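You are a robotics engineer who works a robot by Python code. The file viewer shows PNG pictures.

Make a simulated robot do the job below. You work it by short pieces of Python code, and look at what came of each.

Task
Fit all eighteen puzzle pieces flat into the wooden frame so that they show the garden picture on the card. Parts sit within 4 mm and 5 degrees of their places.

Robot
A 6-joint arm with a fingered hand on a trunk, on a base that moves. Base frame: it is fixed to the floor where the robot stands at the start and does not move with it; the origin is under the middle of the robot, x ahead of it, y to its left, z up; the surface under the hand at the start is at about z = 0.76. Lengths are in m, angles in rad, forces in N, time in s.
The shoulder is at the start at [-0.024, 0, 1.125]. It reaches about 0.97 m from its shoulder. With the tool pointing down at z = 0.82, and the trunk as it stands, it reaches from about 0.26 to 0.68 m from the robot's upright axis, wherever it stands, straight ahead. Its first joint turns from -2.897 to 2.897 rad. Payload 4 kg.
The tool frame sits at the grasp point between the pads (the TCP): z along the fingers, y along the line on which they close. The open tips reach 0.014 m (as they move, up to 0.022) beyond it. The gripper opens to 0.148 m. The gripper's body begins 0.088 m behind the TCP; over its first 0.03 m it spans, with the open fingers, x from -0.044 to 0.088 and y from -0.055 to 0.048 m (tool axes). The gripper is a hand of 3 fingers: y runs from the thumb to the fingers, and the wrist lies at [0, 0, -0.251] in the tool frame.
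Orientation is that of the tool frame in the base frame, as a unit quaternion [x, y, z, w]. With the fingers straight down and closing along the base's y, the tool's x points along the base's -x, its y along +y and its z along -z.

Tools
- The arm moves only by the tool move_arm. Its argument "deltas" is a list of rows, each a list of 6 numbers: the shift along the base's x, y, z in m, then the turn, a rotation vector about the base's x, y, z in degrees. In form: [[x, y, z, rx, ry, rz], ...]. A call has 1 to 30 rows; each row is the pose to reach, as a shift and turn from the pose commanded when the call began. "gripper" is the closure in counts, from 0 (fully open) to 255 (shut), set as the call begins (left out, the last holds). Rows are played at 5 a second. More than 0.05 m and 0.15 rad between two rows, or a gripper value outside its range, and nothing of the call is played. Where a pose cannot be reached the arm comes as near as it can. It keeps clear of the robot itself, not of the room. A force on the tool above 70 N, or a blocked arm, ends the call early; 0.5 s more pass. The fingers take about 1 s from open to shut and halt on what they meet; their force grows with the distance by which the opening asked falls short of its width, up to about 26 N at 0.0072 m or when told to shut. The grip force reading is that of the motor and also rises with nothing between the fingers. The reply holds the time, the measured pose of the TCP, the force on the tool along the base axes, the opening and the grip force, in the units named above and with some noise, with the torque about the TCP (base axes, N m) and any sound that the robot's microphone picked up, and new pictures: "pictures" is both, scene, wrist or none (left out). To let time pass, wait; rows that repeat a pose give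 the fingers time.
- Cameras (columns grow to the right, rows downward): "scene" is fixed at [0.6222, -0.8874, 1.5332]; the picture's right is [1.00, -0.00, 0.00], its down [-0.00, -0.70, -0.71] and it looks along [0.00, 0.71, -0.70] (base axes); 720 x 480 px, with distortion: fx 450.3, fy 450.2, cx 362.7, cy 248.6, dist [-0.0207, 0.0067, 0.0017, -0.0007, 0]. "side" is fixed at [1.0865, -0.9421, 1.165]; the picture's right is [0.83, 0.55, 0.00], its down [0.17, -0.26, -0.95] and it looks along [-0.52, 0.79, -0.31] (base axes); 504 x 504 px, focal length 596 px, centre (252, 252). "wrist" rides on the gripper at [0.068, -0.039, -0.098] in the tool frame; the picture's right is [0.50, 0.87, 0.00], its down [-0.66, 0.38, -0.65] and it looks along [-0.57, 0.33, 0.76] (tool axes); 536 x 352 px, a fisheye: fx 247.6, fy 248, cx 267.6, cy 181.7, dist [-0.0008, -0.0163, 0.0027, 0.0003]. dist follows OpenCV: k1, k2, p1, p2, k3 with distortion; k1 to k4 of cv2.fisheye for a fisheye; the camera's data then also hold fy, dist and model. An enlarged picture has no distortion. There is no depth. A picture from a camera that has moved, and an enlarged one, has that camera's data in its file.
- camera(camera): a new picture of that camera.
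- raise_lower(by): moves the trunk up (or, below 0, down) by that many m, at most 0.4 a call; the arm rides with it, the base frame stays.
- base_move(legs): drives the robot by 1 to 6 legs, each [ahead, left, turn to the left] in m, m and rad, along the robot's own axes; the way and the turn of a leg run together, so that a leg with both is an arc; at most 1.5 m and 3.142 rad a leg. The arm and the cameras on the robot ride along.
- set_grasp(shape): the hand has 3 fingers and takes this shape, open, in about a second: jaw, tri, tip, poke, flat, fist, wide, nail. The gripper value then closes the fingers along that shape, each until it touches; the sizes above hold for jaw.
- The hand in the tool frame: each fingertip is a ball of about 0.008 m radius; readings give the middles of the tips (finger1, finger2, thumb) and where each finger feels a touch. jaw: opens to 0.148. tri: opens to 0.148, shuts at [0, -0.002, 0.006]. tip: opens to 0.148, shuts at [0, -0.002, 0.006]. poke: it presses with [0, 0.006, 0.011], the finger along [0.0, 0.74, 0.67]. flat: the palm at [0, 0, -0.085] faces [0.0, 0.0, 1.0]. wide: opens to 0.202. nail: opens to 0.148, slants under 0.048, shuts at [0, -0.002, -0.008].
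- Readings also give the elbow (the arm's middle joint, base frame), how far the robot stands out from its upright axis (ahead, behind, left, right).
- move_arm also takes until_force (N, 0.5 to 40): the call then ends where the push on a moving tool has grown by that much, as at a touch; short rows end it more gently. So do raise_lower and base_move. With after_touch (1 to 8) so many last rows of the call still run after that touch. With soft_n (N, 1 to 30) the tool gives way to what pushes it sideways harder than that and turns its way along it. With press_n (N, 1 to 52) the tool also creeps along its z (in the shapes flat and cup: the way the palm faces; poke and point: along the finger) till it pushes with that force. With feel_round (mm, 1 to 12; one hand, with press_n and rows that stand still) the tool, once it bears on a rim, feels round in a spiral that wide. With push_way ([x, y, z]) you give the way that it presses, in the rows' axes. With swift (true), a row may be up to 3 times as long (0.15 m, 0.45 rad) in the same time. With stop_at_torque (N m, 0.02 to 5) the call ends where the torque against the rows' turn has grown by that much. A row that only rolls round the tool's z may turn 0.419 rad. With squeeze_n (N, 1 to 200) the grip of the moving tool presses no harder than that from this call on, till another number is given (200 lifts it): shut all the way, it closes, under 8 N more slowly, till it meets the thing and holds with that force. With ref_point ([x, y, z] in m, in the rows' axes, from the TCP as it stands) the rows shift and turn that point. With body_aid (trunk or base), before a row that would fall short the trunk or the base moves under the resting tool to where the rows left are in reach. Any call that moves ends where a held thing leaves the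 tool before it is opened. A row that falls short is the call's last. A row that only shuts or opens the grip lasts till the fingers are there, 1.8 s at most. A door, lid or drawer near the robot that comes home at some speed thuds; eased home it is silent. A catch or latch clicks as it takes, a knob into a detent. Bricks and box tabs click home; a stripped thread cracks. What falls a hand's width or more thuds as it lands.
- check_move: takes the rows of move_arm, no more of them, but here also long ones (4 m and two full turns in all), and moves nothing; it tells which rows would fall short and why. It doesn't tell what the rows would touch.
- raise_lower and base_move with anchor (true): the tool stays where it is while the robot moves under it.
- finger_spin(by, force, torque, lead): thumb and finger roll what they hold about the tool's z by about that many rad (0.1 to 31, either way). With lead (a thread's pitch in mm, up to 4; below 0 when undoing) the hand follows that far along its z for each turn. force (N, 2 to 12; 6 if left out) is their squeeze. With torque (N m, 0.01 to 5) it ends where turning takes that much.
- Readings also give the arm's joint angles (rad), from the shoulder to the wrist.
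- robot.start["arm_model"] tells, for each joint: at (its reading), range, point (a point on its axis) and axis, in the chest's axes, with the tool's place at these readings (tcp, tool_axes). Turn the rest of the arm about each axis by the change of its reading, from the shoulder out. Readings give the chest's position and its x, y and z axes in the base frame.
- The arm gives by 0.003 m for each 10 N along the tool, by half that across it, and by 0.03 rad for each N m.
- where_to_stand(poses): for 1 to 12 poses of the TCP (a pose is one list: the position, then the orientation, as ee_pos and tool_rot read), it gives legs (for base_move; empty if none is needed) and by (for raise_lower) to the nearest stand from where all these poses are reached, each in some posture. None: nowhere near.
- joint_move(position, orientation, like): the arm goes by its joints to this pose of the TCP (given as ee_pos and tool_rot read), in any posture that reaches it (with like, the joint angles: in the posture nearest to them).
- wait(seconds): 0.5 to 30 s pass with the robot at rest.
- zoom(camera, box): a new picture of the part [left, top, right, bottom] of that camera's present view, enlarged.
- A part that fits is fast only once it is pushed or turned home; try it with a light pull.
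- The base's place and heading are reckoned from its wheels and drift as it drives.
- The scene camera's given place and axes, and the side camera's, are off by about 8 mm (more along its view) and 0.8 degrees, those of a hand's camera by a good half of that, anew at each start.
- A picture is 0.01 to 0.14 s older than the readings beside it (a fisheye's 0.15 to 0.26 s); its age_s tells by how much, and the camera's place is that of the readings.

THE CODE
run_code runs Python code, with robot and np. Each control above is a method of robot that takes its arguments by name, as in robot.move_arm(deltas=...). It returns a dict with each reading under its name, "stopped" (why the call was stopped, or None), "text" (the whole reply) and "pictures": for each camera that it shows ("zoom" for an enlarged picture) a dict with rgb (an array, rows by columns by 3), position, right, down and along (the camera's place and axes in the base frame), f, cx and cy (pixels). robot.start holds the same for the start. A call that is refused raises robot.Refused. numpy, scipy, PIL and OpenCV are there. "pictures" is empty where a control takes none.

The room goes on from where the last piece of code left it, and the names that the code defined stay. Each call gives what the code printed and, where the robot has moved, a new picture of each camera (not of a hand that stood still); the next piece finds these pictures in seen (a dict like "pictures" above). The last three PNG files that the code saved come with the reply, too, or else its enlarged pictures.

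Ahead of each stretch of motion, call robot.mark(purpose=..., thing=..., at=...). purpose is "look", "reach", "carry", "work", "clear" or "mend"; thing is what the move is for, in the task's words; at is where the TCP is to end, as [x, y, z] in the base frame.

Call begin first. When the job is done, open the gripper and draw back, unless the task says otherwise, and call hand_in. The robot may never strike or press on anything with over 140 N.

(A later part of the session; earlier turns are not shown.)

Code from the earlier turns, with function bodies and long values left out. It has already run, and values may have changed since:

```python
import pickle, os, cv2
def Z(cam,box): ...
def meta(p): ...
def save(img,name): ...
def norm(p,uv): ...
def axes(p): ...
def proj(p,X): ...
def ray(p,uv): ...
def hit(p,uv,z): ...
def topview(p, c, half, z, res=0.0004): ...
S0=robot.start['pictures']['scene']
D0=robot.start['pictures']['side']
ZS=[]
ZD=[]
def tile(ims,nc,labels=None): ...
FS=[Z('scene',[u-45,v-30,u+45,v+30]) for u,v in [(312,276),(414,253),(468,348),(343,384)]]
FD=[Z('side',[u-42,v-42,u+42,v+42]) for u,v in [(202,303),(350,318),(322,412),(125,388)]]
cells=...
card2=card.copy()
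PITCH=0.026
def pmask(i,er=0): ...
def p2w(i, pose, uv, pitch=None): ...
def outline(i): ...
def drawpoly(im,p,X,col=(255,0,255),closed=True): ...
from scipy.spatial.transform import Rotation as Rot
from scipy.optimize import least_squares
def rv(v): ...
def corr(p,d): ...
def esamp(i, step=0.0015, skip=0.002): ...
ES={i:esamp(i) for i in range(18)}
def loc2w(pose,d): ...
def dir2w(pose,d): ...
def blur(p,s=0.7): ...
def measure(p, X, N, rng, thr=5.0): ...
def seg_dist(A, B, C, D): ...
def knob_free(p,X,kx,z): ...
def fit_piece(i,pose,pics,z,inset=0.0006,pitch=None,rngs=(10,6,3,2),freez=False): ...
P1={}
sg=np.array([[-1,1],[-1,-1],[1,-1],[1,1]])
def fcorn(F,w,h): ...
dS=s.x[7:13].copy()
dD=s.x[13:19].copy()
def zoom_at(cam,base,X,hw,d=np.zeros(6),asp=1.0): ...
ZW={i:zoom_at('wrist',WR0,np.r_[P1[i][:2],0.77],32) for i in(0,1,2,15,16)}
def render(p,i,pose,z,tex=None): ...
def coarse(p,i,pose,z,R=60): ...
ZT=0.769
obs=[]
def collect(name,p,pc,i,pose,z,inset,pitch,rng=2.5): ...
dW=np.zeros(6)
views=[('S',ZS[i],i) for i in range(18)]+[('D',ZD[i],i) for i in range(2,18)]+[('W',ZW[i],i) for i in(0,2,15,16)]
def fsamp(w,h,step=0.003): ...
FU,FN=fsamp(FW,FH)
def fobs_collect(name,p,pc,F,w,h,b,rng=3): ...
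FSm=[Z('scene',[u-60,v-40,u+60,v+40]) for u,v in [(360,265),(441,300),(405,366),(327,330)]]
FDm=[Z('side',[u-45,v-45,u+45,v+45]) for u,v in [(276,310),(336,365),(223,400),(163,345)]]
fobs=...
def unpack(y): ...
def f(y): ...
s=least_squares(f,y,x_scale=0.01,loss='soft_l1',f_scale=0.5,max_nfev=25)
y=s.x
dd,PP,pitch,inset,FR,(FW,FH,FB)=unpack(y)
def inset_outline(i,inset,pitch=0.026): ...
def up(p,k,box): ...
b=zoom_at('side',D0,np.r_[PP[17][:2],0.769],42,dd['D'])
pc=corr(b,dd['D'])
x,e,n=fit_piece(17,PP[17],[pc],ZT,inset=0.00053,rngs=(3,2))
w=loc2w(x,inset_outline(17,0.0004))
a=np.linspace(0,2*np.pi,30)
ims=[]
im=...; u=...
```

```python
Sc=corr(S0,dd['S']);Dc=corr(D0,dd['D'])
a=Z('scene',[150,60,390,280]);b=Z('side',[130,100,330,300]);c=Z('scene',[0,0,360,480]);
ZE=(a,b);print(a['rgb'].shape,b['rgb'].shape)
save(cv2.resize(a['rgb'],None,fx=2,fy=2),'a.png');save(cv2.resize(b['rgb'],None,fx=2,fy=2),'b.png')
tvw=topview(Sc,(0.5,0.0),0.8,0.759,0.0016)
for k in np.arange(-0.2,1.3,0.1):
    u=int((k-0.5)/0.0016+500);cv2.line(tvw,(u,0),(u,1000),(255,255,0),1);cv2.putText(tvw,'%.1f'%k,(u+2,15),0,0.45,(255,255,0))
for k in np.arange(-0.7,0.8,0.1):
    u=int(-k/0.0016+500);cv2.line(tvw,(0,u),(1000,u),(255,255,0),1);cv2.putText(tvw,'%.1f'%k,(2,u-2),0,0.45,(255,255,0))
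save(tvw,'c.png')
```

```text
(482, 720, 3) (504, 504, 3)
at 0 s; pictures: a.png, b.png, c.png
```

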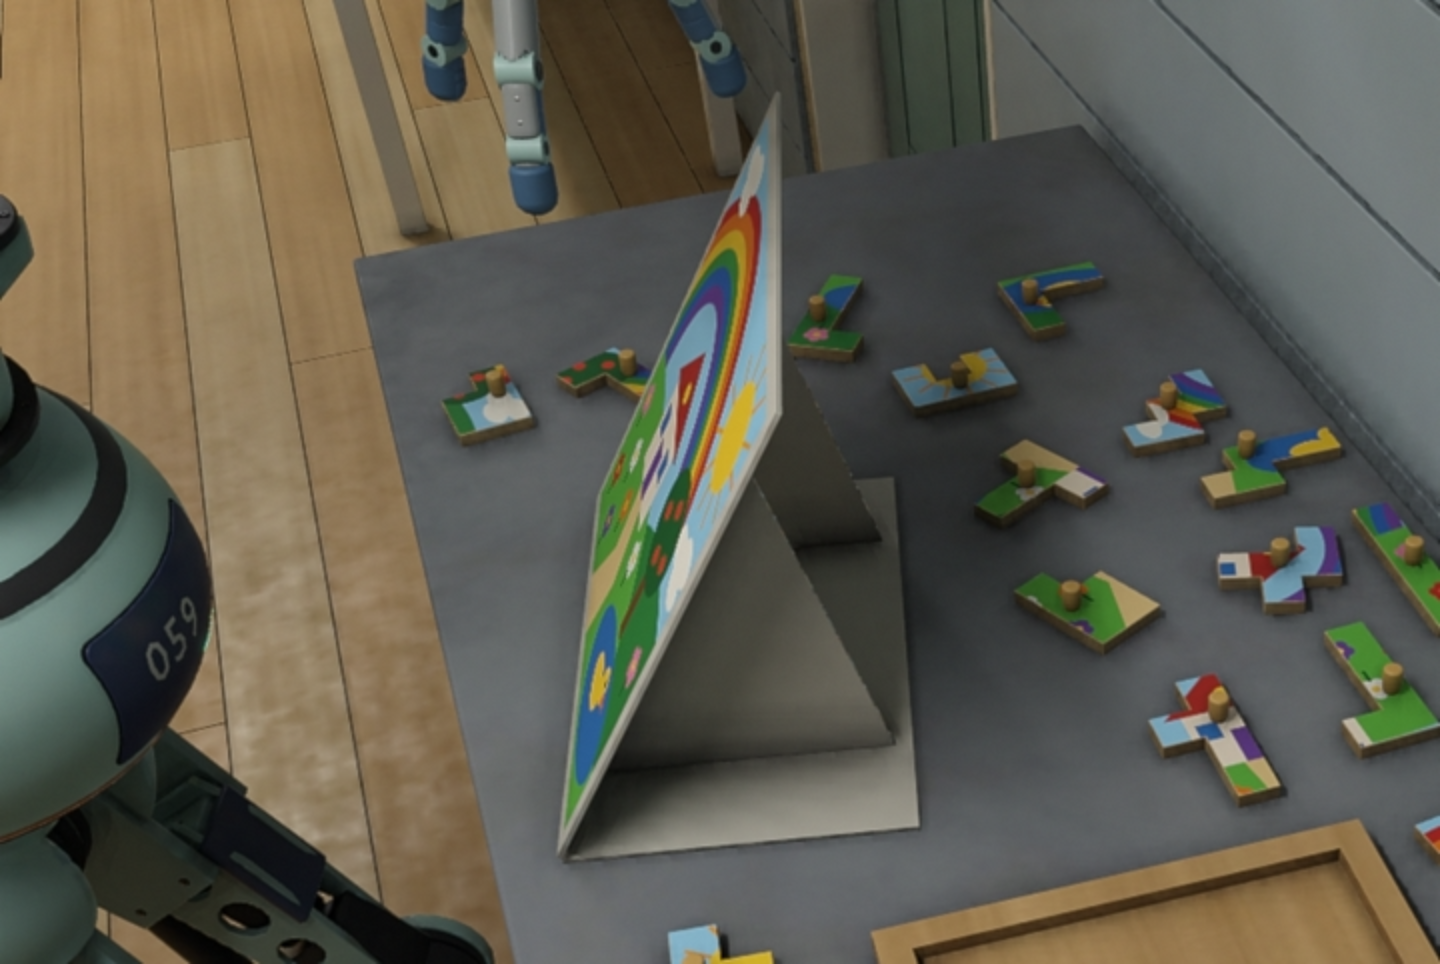

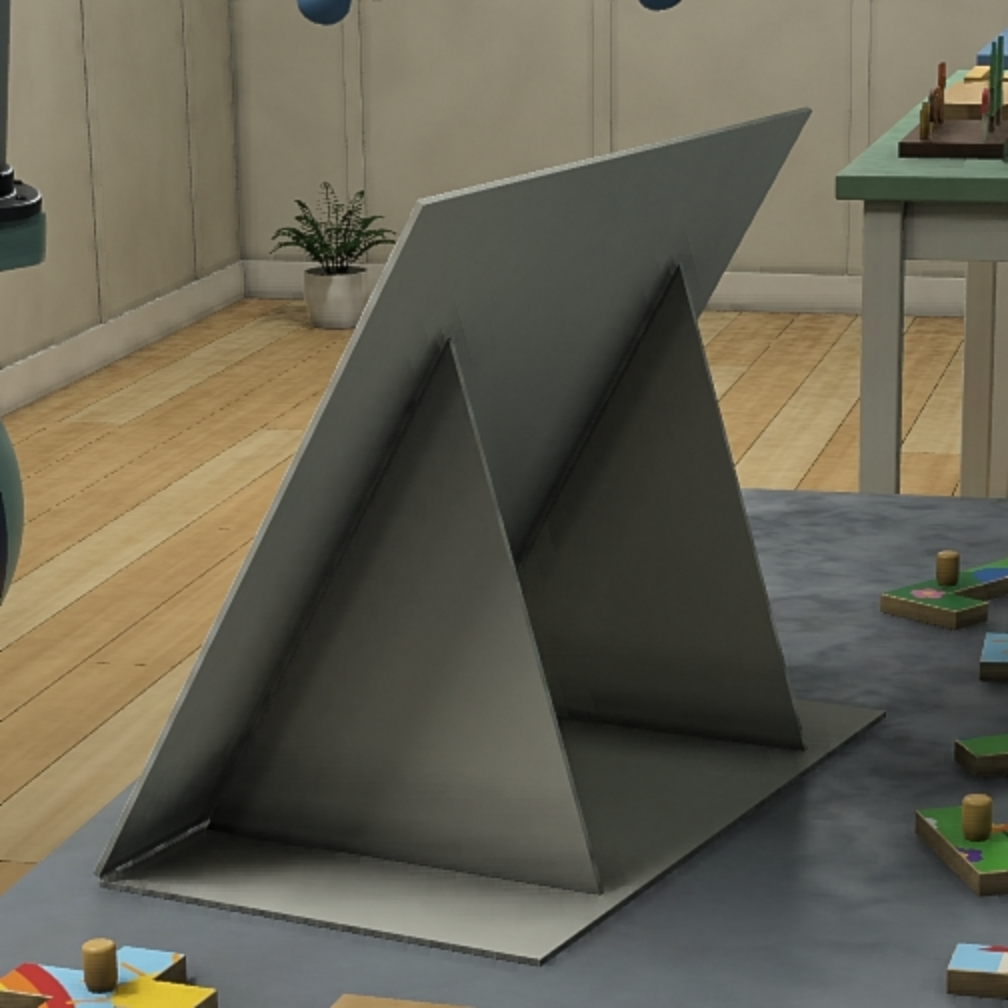

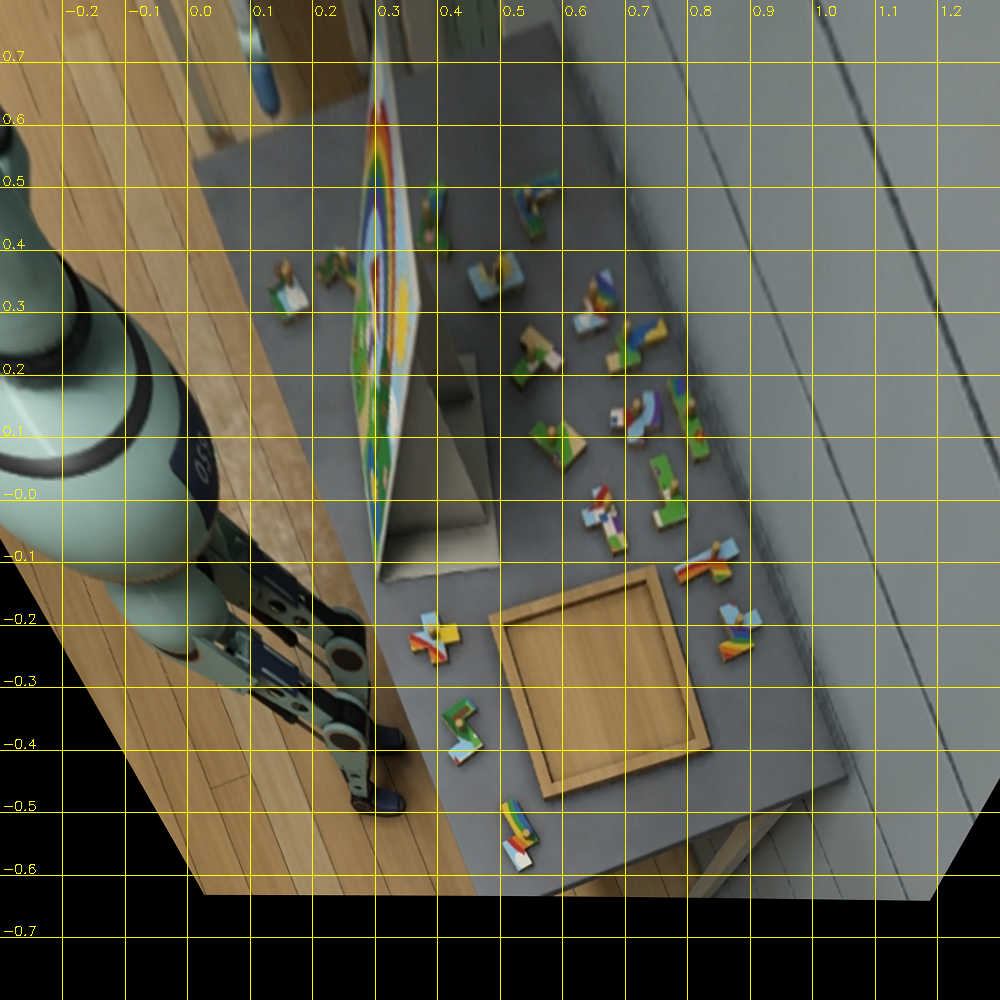

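```python
a=Z('scene',[330,0,720,300]);b=Z('side',[330,120,504,400]);c=Z('wrist',[100,150,440,352])
ZWall=(a,b,c)
save(cv2.resize(a['rgb'],None,fx=1.5,fy=1.5),'a.png');save(cv2.resize(b['rgb'],None,fx=2,fy=2),'b.png');save(cv2.resize(c['rgb'],None,fx=2,fy=2),'c.png')
```

```text
at 0 s; pictures: a.png, b.png, c.png
```

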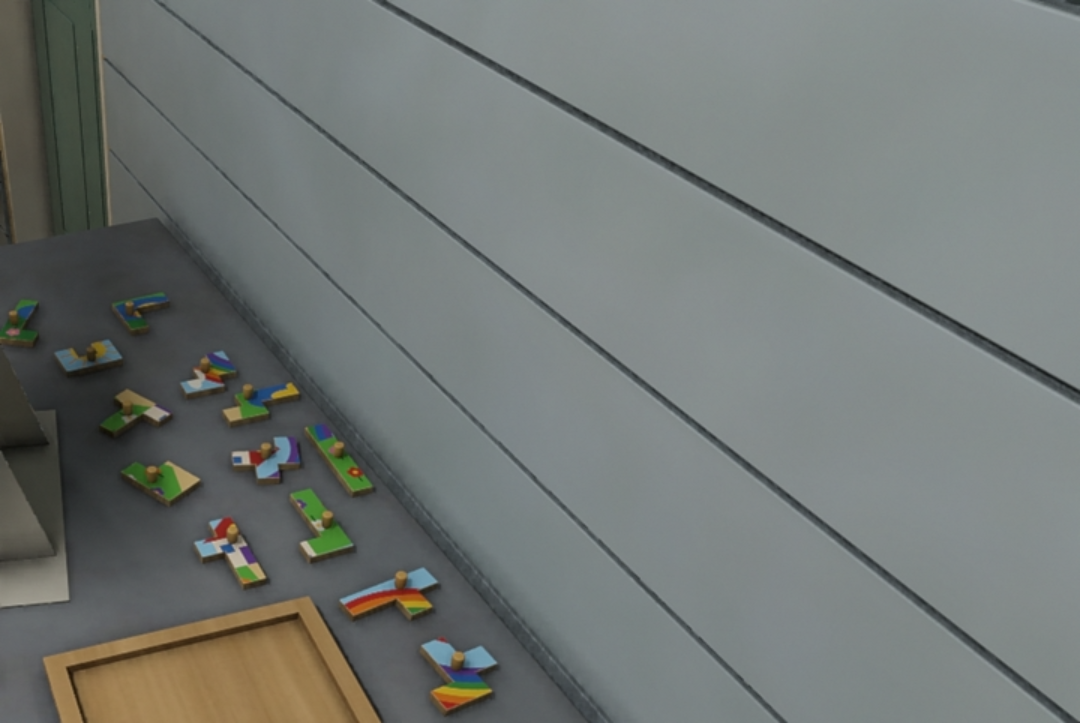

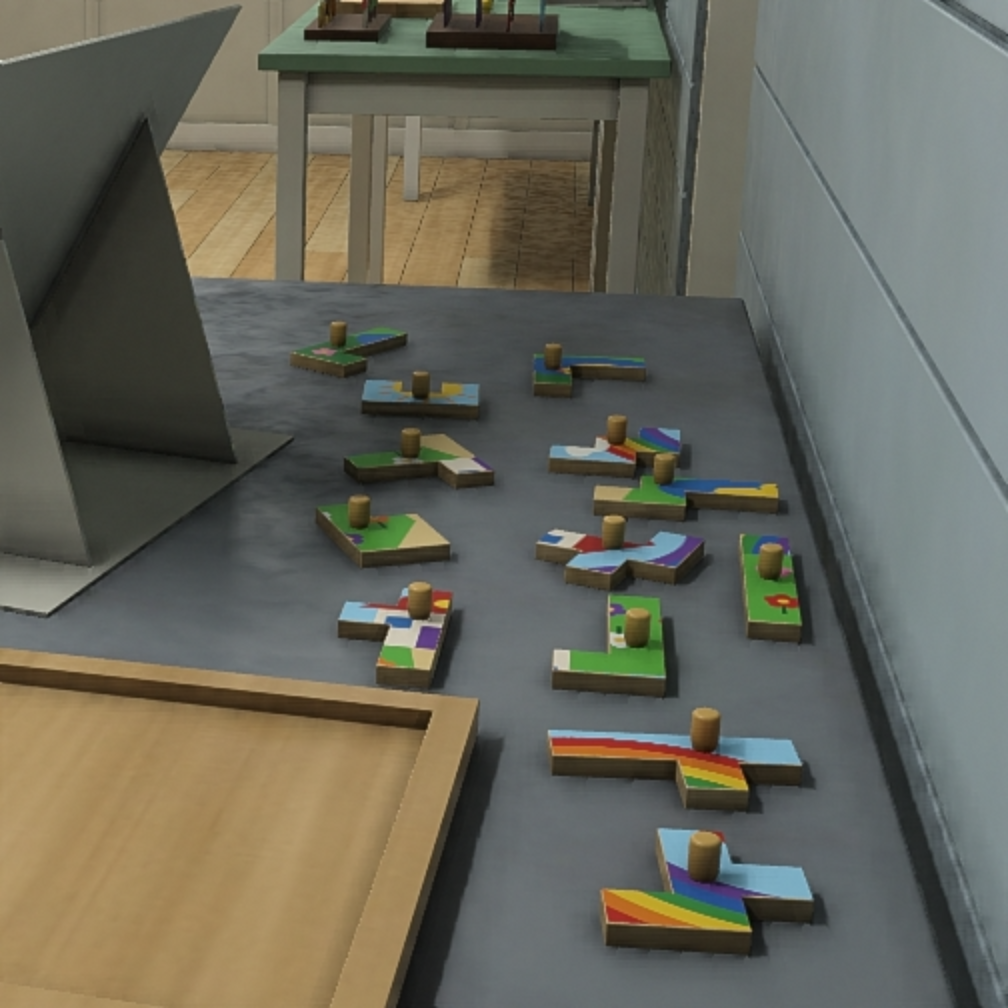

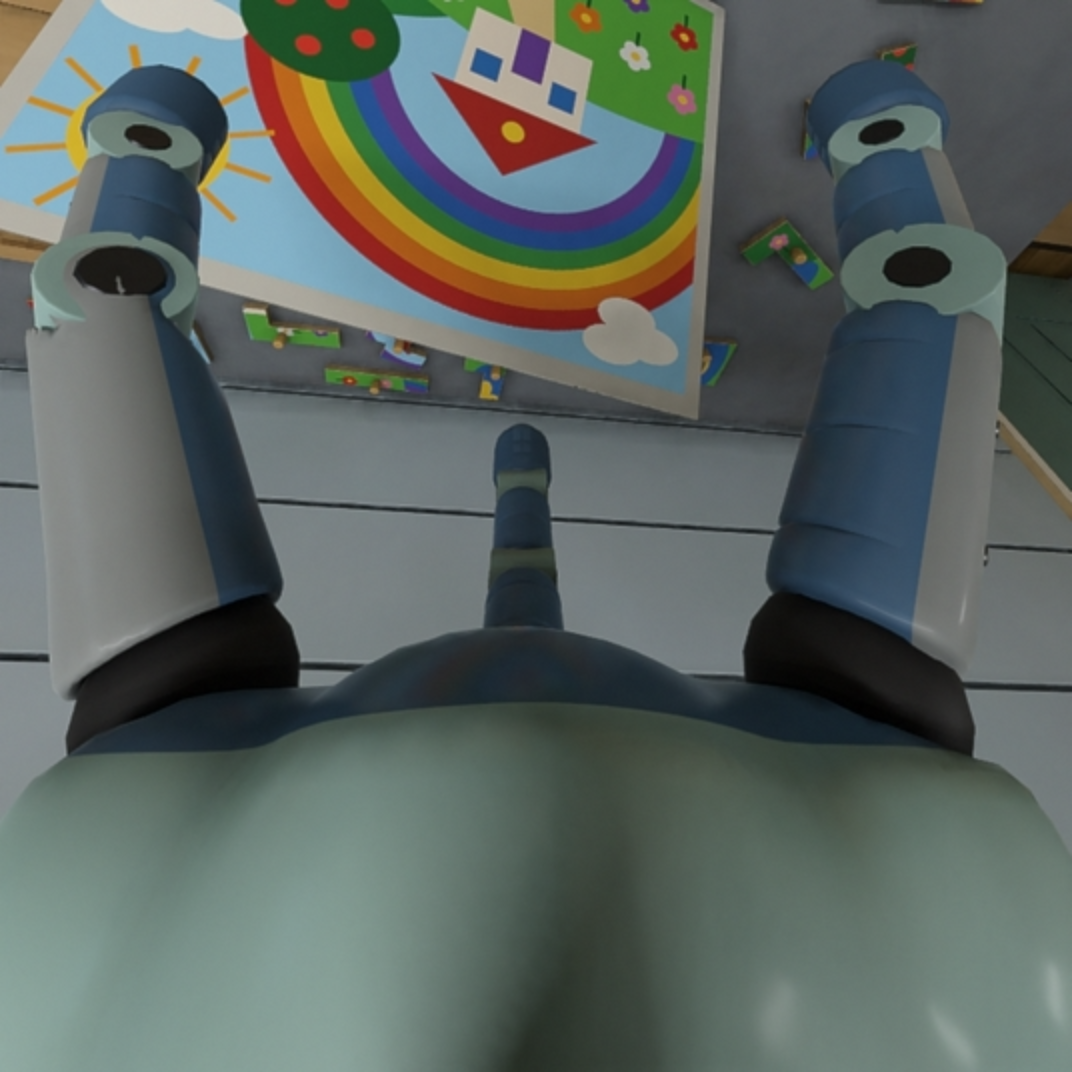

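```python
a,b,c=[corr(p,dd[n]) for p,n in zip(ZWall,'SDW')]
def plane(p,uvs,k):
    d=ray(p,np.array(uvs)/k);n=np.cross(d[0],d[1]);n/=np.linalg.norm(n);return n,n@p['position']
def line(pl):
    A=np.array([x[0] for x in pl]);B=np.array([x[1] for x in pl]);d=np.linalg.svd(A)[2][-1]
    X=np.linalg.lstsq(np.r_[A,[d]],np.r_[B,0],rcond=None)[0];return X,d,A@X-B
TN=np.array([0.931,0.366]);
fe=hit(corr(ZE[0],dd['S']),np.array([[355,259],[512,960],[1080,125]])/2,0.759);print('front edge, back corner',fe)
t=(fe[0]-fe[1])[:2];t/=np.linalg.norm(t);TN=np.array([t[1],-t[0]]);TT=t;print('TN',TN,np.degrees(np.arctan2(TN[1],TN[0])),fe[:,:2]@TN,fe[:,:2]@TT)
for pl in ([plane(a,[(105,58),(785,720)],1.5),plane(b,[(755,65),(1006,447)],2),plane(c,[(258,500),(1070,550)],2)],
           [plane(a,[(155,0),(1080,722)],1.5),plane(b,[(935,0),(1006,45)],2),plane(c,[(0,656),(1070,688)],2)]):
    X,d,e=line(pl);print(X,d,e,X[:2]@TN)
print('back edge',hit(b,np.array([[742,300],[958,1006]])/2,0.759)[:,:2]@TN)
print('knob dist',PP[:,:2]@TN)
def tri(L):
    A=np.zeros((3,3));B=np.zeros(3)
    for p,uv in L:
        d=ray(p,uv)[0];M=np.eye(3)-np.outer(d,d);A+=M;B+=M@p['position']
    return np.linalg.solve(A,B)
e0,e1=corr(ZE[0],dd['S']),corr(ZE[1],dd['D'])
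EZ={'topR':tri([(e0,(781/2,413/2)),(e1,(419/2,202/2))]),'topL':tri([(e0,(779/2,93/2)),(e1,(810/2,108/2))]),'botR':tri([(e0,(560/2,856/2)),(e1,(98/2,876/2))]),
'backR':tri([(e0,(919/2,827/2)),(e1,(541/2,961/2))]),'backL':tri([(e0,(894/2,477/2)),(e1,(885/2,713/2))])}
print(EZ)
```

```text
front edge, back corner [[ 0.0095  0.5385  0.759 ]
 [ 0.2957 -0.204   0.759 ]
 [ 0.5821  0.7628  0.759 ]]
TN [0.9331 0.3597] 21.078756123373417 [0.2025 0.2025 0.8175] [ 0.4991 -0.2967  0.5024]
[0.7877 0.3135 0.9072] [-0.3746  0.9272  0.0048] [-0.0017  0.0013 -0.0005] 0.8477810473133882
[0.7796 0.31   1.0647] [-0.3705  0.9288  0.0008] [ 0.0007 -0.001  -0.0003] 0.8388953599171641
back edge [0.8181 0.8257]
knob dist [0.279  0.3711 0.5177 0.6721 0.5865 0.714  0.7403 0.5905 0.7109 0.7901 0.5734 0.721  0.6162 0.7473 0.7416 0.2893 0.2776 0.3127]
{'topR': array([ 0.4621, -0.116 ,  1.0336]), 'topL': array([0.4207, 0.2219, 1.0329]), 'botR': array([ 0.3072, -0.1323,  0.7631]), 'backR': array([ 0.5025, -0.1094,  0.7609]), 'backL': array([0.4617, 0.2275, 0.7614])}
at 0 s; pictures: none, as the robot has not moved
```

```python
def Rtool(yaw,tilt=None):
    R=rv([0,0,yaw])@np.diag([-1.,1,-1])
    return R if tilt is None else rv(tilt)@R
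def quat(R): return Rot.from_matrix(R).as_quat()
def pose7(p,R): return [float(v) for v in np.r_[p,quat(R)]]
def tgt(i,F=None):
    F=FR if F is None else F
    c=(np.array(cells[i][0])+.5-[5,4.5])*0.026
    return np.r_[loc2w(F,c[None])[0],F[2]]
fr=[pose7(np.r_[tgt(i)[:2],0.795],Rtool(0)) for i in(4,5,9,3)]
def wts(L):
    r=robot.where_to_stand(poses=L);return r['text']
print('frame',wts(fr))
for i in range(18):
    print(i,wts([pose7(np.r_[PP[i][:2],0.787],Rtool(0))]),'|',wts(fr+[pose7(np.r_[PP[i][:2],0.787],Rtool(0))]))
```

```text
frame legs: [[0.225, -0.3, 0.0]]
by: 0.0
0 legs: []
by: 0.0 | legs: [[0.225, -0.225, 0.0], [0.0, 0.0, 0.262]]
by: -0.1
1 legs: []
by: 0.0 | legs: [[0.225, -0.225, 0.0], [0.0, 0.0, 0.262]]
by: -0.1
2 legs: [[0.075, 0.0, 0.0]]
by: 0.0 | legs: [[0.225, -0.15, 0.0]]
by: -0.2
3 legs: [[0.075, 0.15, 0.0]]
by: -0.1 | legs: [[0.225, -0.075, 0.0], [0.0, 0.0, 0.262]]
by: -0.2
4 legs: [[0.075, 0.0, 0.0]]
by: 0.0 | legs: [[0.225, -0.15, 0.0]]
by: -0.2
5 legs: [[0.15, 0.075, 0.0], [0.0, 0.0, 0.262]]
by: -0.2 | legs: [[0.225, -0.15, 0.0]]
by: -0.2
6 legs: [[0.15, 0.075, 0.0], [0.0, 0.0, 0.262]]
by: -0.2 | legs: [[0.225, -0.15, 0.0]]
by: -0.2
7 legs: [[0.075, 0.0, 0.0]]
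by: 0.0 | legs: [[0.225, -0.225, 0.0]]
by: -0.2
8 legs: [[0.225, -0.075, 0.0], [0.0, 0.0, 0.262]]
by: -0.2 | legs: [[0.225, -0.15, 0.0]]
by: -0.2
9 legs: [[0.225, -0.075, 0.0], [0.0, 0.0, 0.262]]
by: -0.2 | legs: [[0.225, -0.15, 0.0]]
by: -0.2
10 legs: [[0.075, 0.0, 0.0]]
by: 0.0 | legs: [[0.225, -0.3, 0.0]]
by: 0.0
11 legs: [[0.225, -0.075, 0.0], [0.0, 0.0, 0.262]]
by: -0.2 | legs: [[0.225, -0.3, 0.0]]
by: 0.0
12 legs: [[0.15, -0.075, 0.0]]
by: 0.0 | legs: [[0.225, -0.3, 0.0]]
by: 0.0
13 legs: [[0.3, -0.3, 0.0], [0.0, 0.0, 0.262]]
by: -0.2 | legs: [[0.225, -0.3, 0.0]]
by: 0.0
14 legs: [[0.3, -0.3, 0.0], [0.0, 0.0, 0.262]]
by: -0.2 | legs: [[0.225, -0.3, 0.0]]
by: 0.0
15 legs: []
by: 0.0 | legs: [[0.225, -0.45, 0.0]]
by: 0.0
16 legs: [[0.0, -0.075, 0.0]]
by: 0.0 | legs: [[0.225, -0.3, 0.0]]
by: -0.2
17 legs: [[0.15, -0.15, 0.0]]
by: 0.0 | legs: [[0.225, -0.3, 0.0]]
by: 0.0
at 0 s; pictures: scene, wrist, side
```

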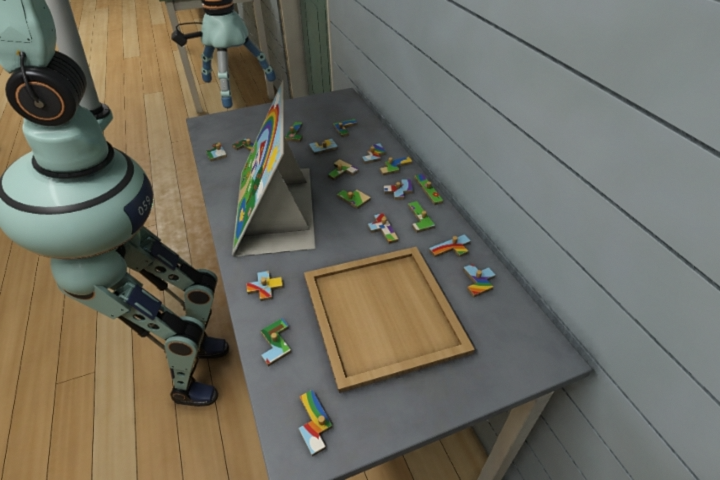

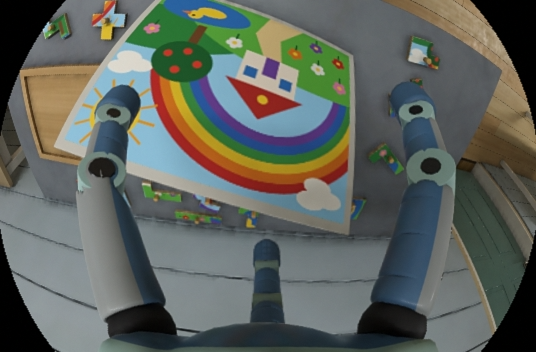

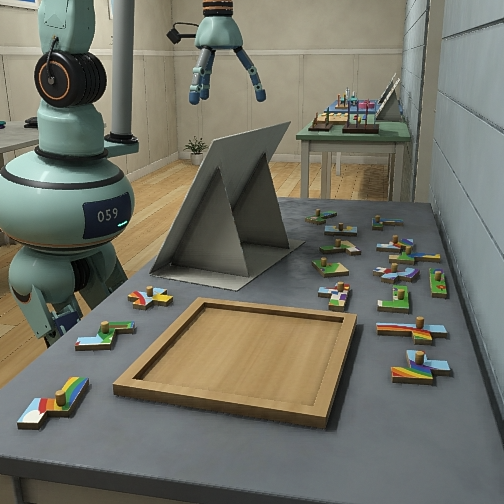

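```python
a=Z('scene',[0,0,300,440]);b=Z('side',[0,0,280,400])
ZB=(a,b);print(a['rgb'].shape,b['rgb'].shape)
def annot(p,k):
    u=up(p,k,[0,0,p['rgb'].shape[1],p['rgb'].shape[0]]);im=u['rgb'].copy()
    for x in np.arange(-0.3,0.31,0.1):
        drawpoly(im,u,[[x,0,0],[x,0,1.3]],(255,255,0) if abs(x)>0.01 else (255,0,0),False)
    for z in np.arange(0,1.31,0.1):
        drawpoly(im,u,[[-0.3,0,z],[0.3,0,z]],(255,255,0),False);q=proj(u,[0.3,0,z])[0];cv2.putText(im,'%.1f'%z,(int(q[0]),int(q[1])),0,0.6,(255,255,0),2)
    return im
save(annot(corr(a,dd['S']),2),'a.png');save(annot(corr(b,dd['D']),2),'b.png')
```

```text
(482, 720, 3) (504, 504, 3)
at 0 s; pictures: a.png, b.png
```

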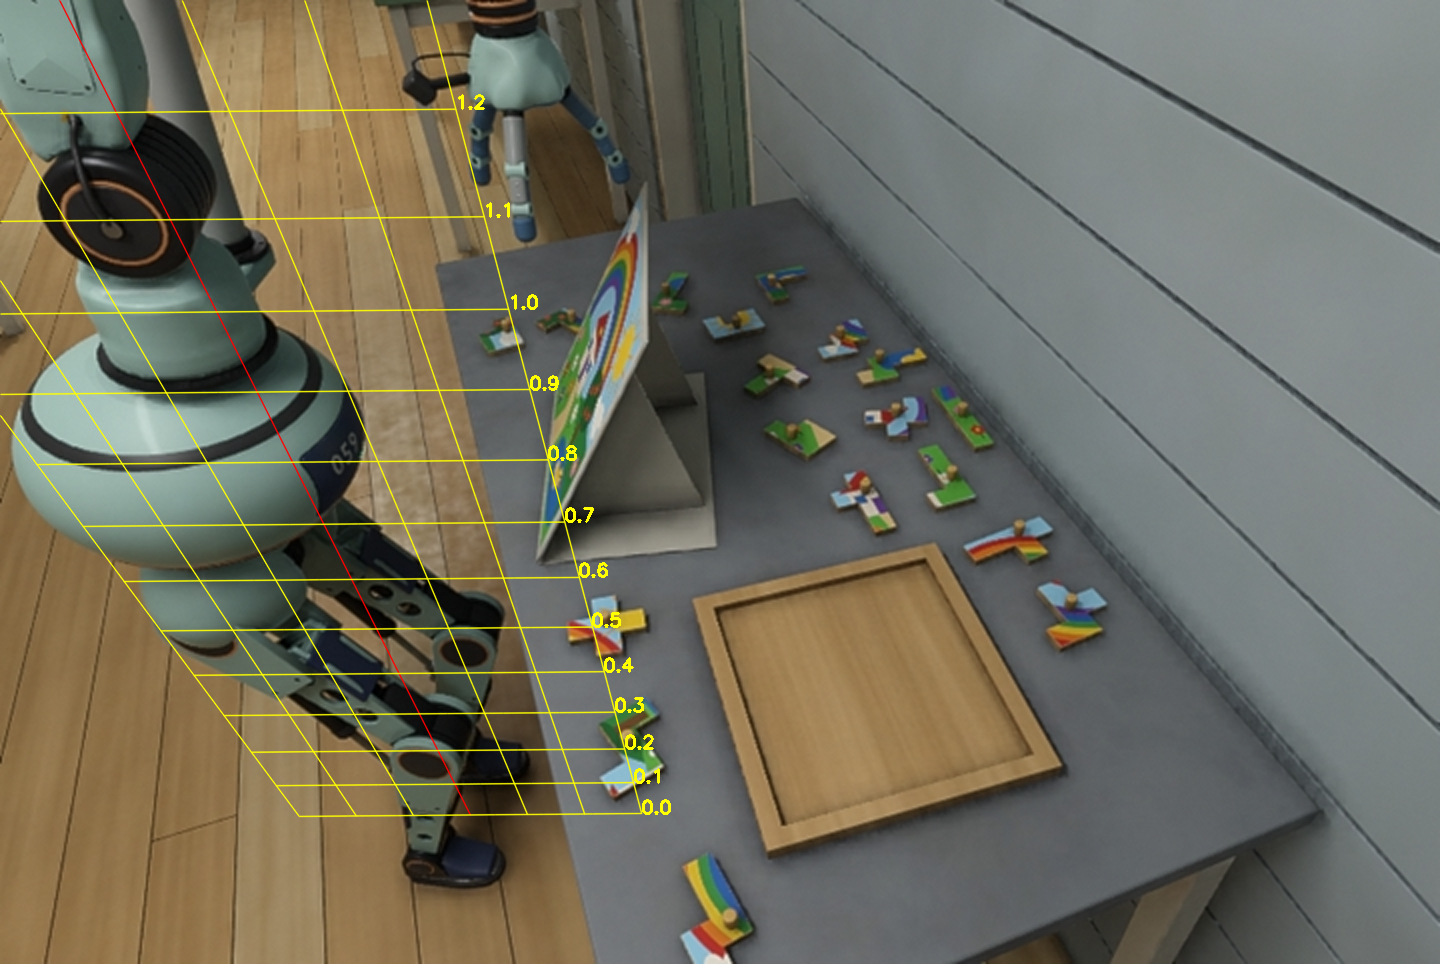

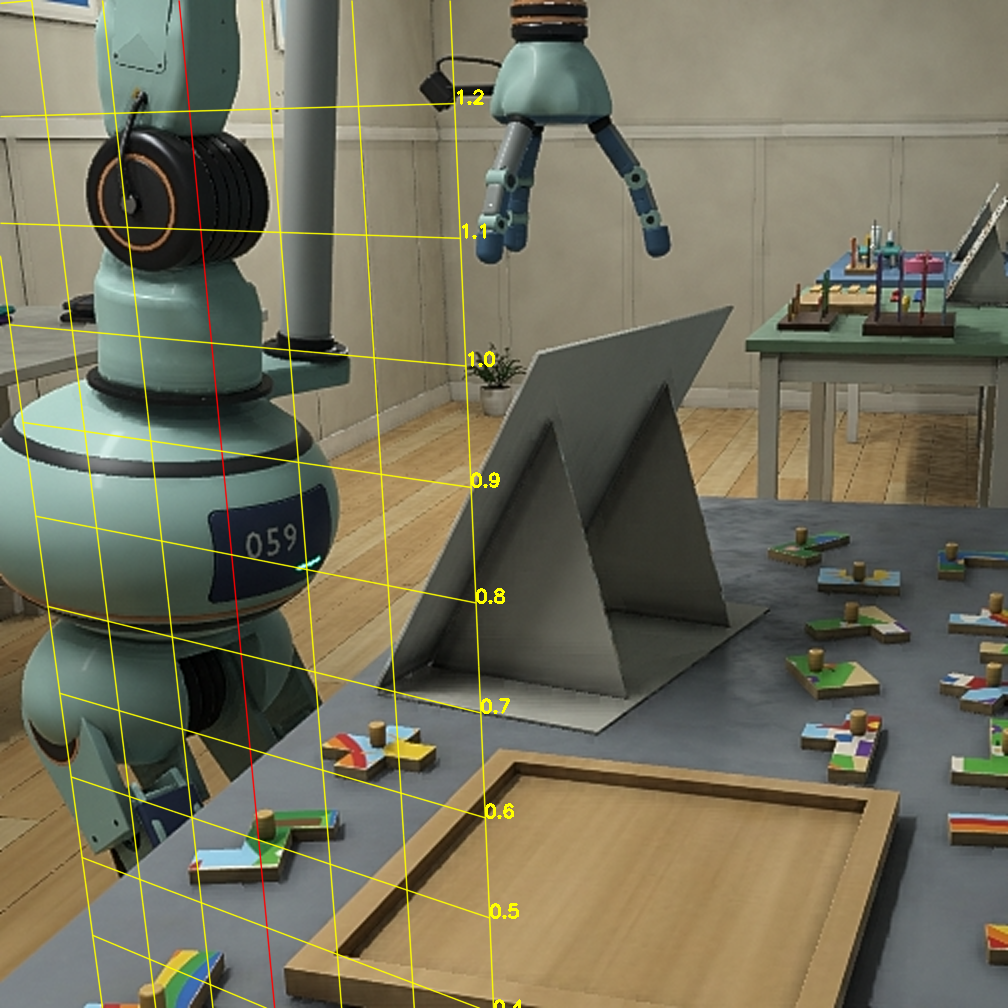

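```python
a,b=corr(ZB[0],dd['S']),corr(ZB[1],dd['D'])
sa=np.array([(13,435),(20,485),(50,525),(100,555),(150,568),(200,568),(290,540),(335,505),(360,465),(366,435),(355,395),(325,355),(30,385),(60,352)])/2
sb=np.array([(339,520),(335,480),(320,440),(295,410),(330,565),(305,603),(270,620),(10,590),(50,612),(5,420),(45,388)])/2
CH=np.array(robot.start['chest axes']).T;CP=np.array(robot.start['chest position']);print(CH)
def f(y):
    r=[]
    for p,s in((a,sa),(b,sb)):
        d=ray(p,s)@CH/y[3:6];o=(p['position']-y[:3])@CH/y[3:6];d/=np.linalg.norm(d,axis=1)[:,None]
        r+=list(np.linalg.norm(o-(d@o)[:,None]*d,axis=1)-1)
    return np.r_[r,y[1]*20]
s=least_squares(f,[-0.075,0,0.83,0.17,0.18,0.12]);print(s.x,np.round(s.fun,2));BEL=s.x
print('mast foot',tri([(a,(232/2,243/2)),(b,(306/2,345/2))]))
AM=robot.start['arm_model']
def fk(q,CP=CP,CH=CH):
    R=np.eye(3);t=np.zeros(3);pts=[];axs=[]
    for k in range(7):
        p=np.array(AM['point'][k]);ax=np.array(AM['axis'][k],float)
        pts.append(R@p+t);axs.append(R@ax)
        if k==2: continue
        Rk=rv(ax/np.linalg.norm(ax)*(q[k]-AM['at'][k]));t=R@(p-Rk@p)+t;R=R@Rk
    return CP+CH@(R@np.array(AM['tcp'])+t),CH@R@np.array(AM['tool_axes']).T,CP+np.array(pts)@CH.T,np.array(axs)@CH.T
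print(fk(robot.start['joint angles'])[:3])
print(robot.check_move(deltas=[[0.3,0,-0.3,0,0,0]])['text'])
print(robot.check_move(deltas=[[0.4,-0.06,-0.31,0,0,0]])['text'])
```

```text
[[ 0.9912  0.      0.1322]
 [ 0.      1.      0.    ]
 [-0.1322  0.      0.9912]]
[-0.0894  0.0003  0.8383  0.1714  0.1698  0.1333] [-0.01  0.01  0.01  0.01  0.   -0.01 -0.03 -0.02 -0.    0.01 -0.01 -0.01 -0.01 -0.01 -0.01 -0.02  0.    0.02  0.02  0.05  0.    0.02 -0.03  0.01  0.01  0.01]
mast foot [-0.0805  0.1987  0.9715]
(array([0.3377, 0.0682, 1.0957]), array([[-1.    ,  0.    , -0.0012],
       [ 0.0001,  1.    , -0.    ],
       [ 0.0012, -0.    , -1.    ]]), array([[-0.0474,  0.0005,  0.9601],
       [-0.0253,  0.0005,  1.1261],
       [-0.0191, -0.0013,  1.2383],
       [ 0.0322,  0.0021,  1.498 ],
       [ 0.1437,  0.0255,  1.4714],
       [ 0.338 ,  0.0683,  1.3464],
       [ 0.3379,  0.0683,  1.2764]]))
every row is in reach
fingertips at the last pose, as now bent (base frame): [[0.568, 0.109, 0.789], [0.71, 0.109, 0.789], [0.639, -0.014, 0.789]]
would fall short: row 1 (row 1: the arm is stretched; short by 0.053 m and 0.0 rad; no clear posture reaches the last pose from here; it does with the base 0.1 m ahead and 0.0 to the left; it does with the tool turned by [0.0, -0.524, 0.0] rad about the base axes; with body_aid the robot looks for a place from which the rows are in reach)
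fingertips at the last pose, as now bent (base frame): [[0.668, 0.049, 0.779], [0.81, 0.049, 0.779], [0.739, -0.074, 0.779]]
at 0 s; pictures: scene, wrist, side
```

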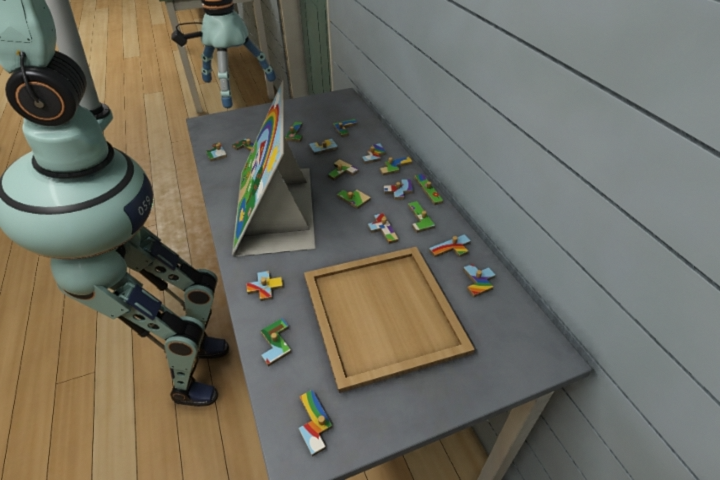

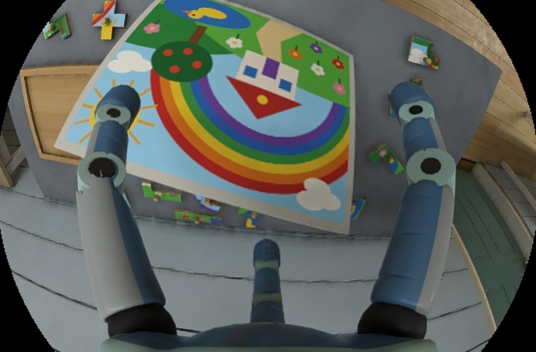

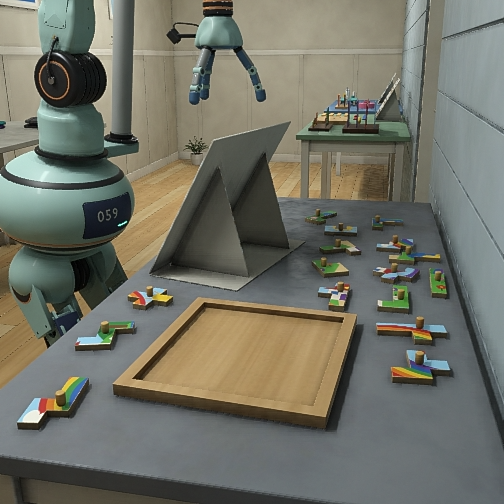

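```python
PITCH=0.026
def nt(n,t): return n*TN+t*TT
def show(r):
    print({k:r[k] for k in('stopped','clock','ee_pos','tool_rot','ft_force','finger_gap','grip_force','joint angles','robot x, y, heading','chest position') if k in r})
th=np.arctan2(TN[1],TN[0]);D=nt(0.105,-0.145)
V=np.array([[np.sin(th),-(1-np.cos(th))],[1-np.cos(th),np.sin(th)]])/th
al=np.linalg.solve(V,D);print(D,al,th)
robot.mark(purpose='reach',thing='puzzle pieces and wooden frame',at=[float(v) for v in np.r_[D+rv([0,0,th])[:2,:2]@[0.339,0.067],1.097]])
r=robot.base_move(legs=[[float(al[0]),float(al[1]),float(th)]]);print(r['text']);LAST=r
```

```text
[ 0.1501 -0.0975] [ 0.1305 -0.124 ] 0.3678936965777822
clock: 2.1
ee_pos: [0.4402, 0.0897, 1.0949]
tool_rot: [-0.183, 0.983, 0.0, 0.0]
ft_force: [-0.4, -1.1, 0.0]
wrist_torque: [-0.02, -0.01, 0.01]
finger_gap: 0.148
grip_force: 0.0
shape: jaw
fingertips: [[0.0706, 0.0409, 0.006], [-0.0708, 0.0414, 0.0058], [0.0004, -0.0822, 0.0055]]
joint angles: [-0.202, -0.08, 0.0, 2.082, -0.031, 1.011, -1.354]
elbow: [0.1806, -0.0825, 1.4963]
trunk travel left (down, up): [-0.275, 0.042]
robot x, y, heading: [0.1501, -0.0965, 0.369]
stands out: [0.422, 0.278, 0.346, 0.26]
chest position: [0.098, -0.1164, 1.1293]
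chest axes: [[0.9245, 0.3574, -0.1325], [-0.3605, 0.9327, 0.0002], [0.1237, 0.0476, 0.9912]]
at 2 s; pictures: scene, wrist, side
```

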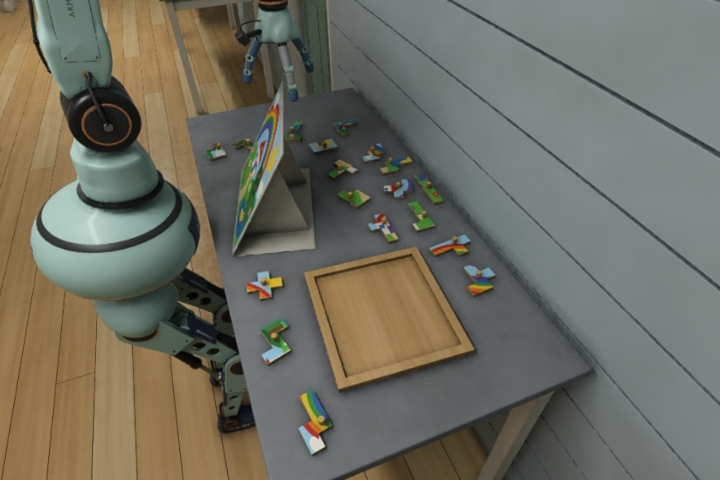

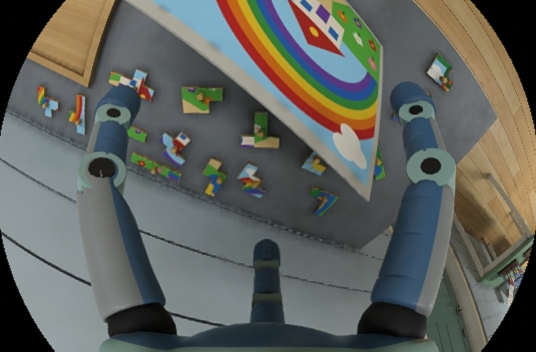

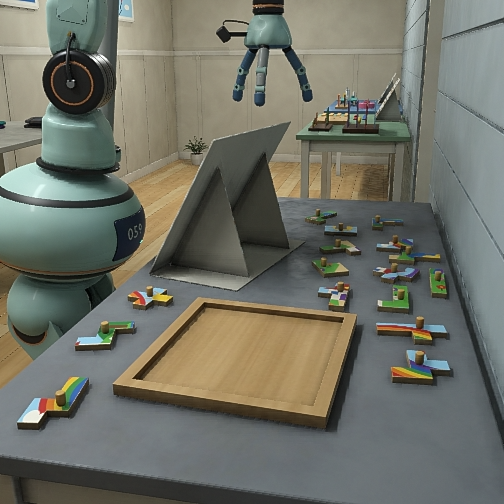

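```python
INS=0.0005
WR1=seen['wrist'];print(meta(WR1))
Rr=Rot.from_quat(LAST['tool_rot']).as_matrix();print('cam in tool',(WR1['position']-LAST['ee_pos'])@Rr)
ids=[0,3,5,6,7,8,9,10,13,14]
ZW1={i:zoom_at('wrist',WR1,np.r_[PP[i][:2],ZT],28,dd['W']) for i in ids}
ims=[];obs1=[]
for i in ids:
    p=ZW1[i];blur(p);pc=corr(p,dd['W']);x,mv=coarse(pc,i,PP[i],ZT,R=50);x,e,n=fit_piece(i,x,[pc],ZT,inset=INS,rngs=(8,5,3,2))
    print(i,round(mv,3),(x[:2]-PP[i][:2])*1000,round(np.degrees(x[2]-PP[i][2]),2),round(e,2),n)
    obs1.append(collect('W1',p,pc,i,x,ZT,INS,PITCH))
    im=p['rgb'].copy();w=loc2w(x,inset_outline(i,INS));drawpoly(im,pc,np.c_[w,np.full(len(w),ZT)]);ims.append(im[68:-68,68:-68])
save(tile(ims,4,ids),'a.png')
tips=np.array(LAST['ee_pos'])+np.array(LAST['fingertips'])@Rr.T
a=zoom_at('scene',S0,tips.mean(0)+[0,0,0.02],66,dd['S'],2/3);b=zoom_at('side',D0,tips.mean(0)+[0,0,0.03],55,dd['D']);ZT1=(a,b)
ims=[]
for p,n in((a,'S'),(b,'D')):
    pc=up(corr(p,dd[n]),2,[0,0,p['rgb'].shape[1],p['rgb'].shape[0]]);im=pc['rgb'].copy()
    for t in tips:
        q=proj(pc,t)[0];rad=pc['f']*0.008/((t-pc['position'])@pc['along']);cv2.circle(im,(int(q[0]),int(q[1])),int(rad),(255,0,255),1)
    ims.append(im)
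save(ims[0],'b.png');save(ims[1],'c.png')
```

```text
{'position': array([0.3906, 0.0277, 1.194 ]), 'right': array([-0.7805,  0.6252,  0.0009]), 'down': array([0.4734, 0.59  , 0.654 ]), 'along': array([ 0.4083,  0.5109, -0.7564]), 'f': 247.6, 'cx': 267.6, 'cy': 181.7, 'fy': 248.0, 'dist': array([-0.0008, -0.0163,  0.0027,  0.0003]), 'model': 'fisheye', 'age_s': 0.195}
cam in tool [ 0.0686 -0.04   -0.0991]
0 0.964 [-3.4938  1.1397] 0.42 0.28 162
3 0.961 [-4.0532  3.2157] 0.27 0.25 184
5 0.979 [-3.2124  3.009 ] 0.46 0.37 183
6 0.973 [-3.4161  3.2619] 0.34 0.39 192
7 0.964 [-2.8969  2.5391] 0.36 0.46 192
8 0.98 [-2.5823  2.7961] 0.4 0.55 187
9 0.98 [-2.3571  3.747 ] 0.25 0.33 184
10 0.973 [-2.5611  2.3069] 0.0 0.45 162
13 0.969 [-1.5668  3.6282] 0.25 0.27 181
14 0.971 [-1.3116  3.7343] 0.06 0.28 176
at 2 s; pictures: a.png, b.png, c.png
```

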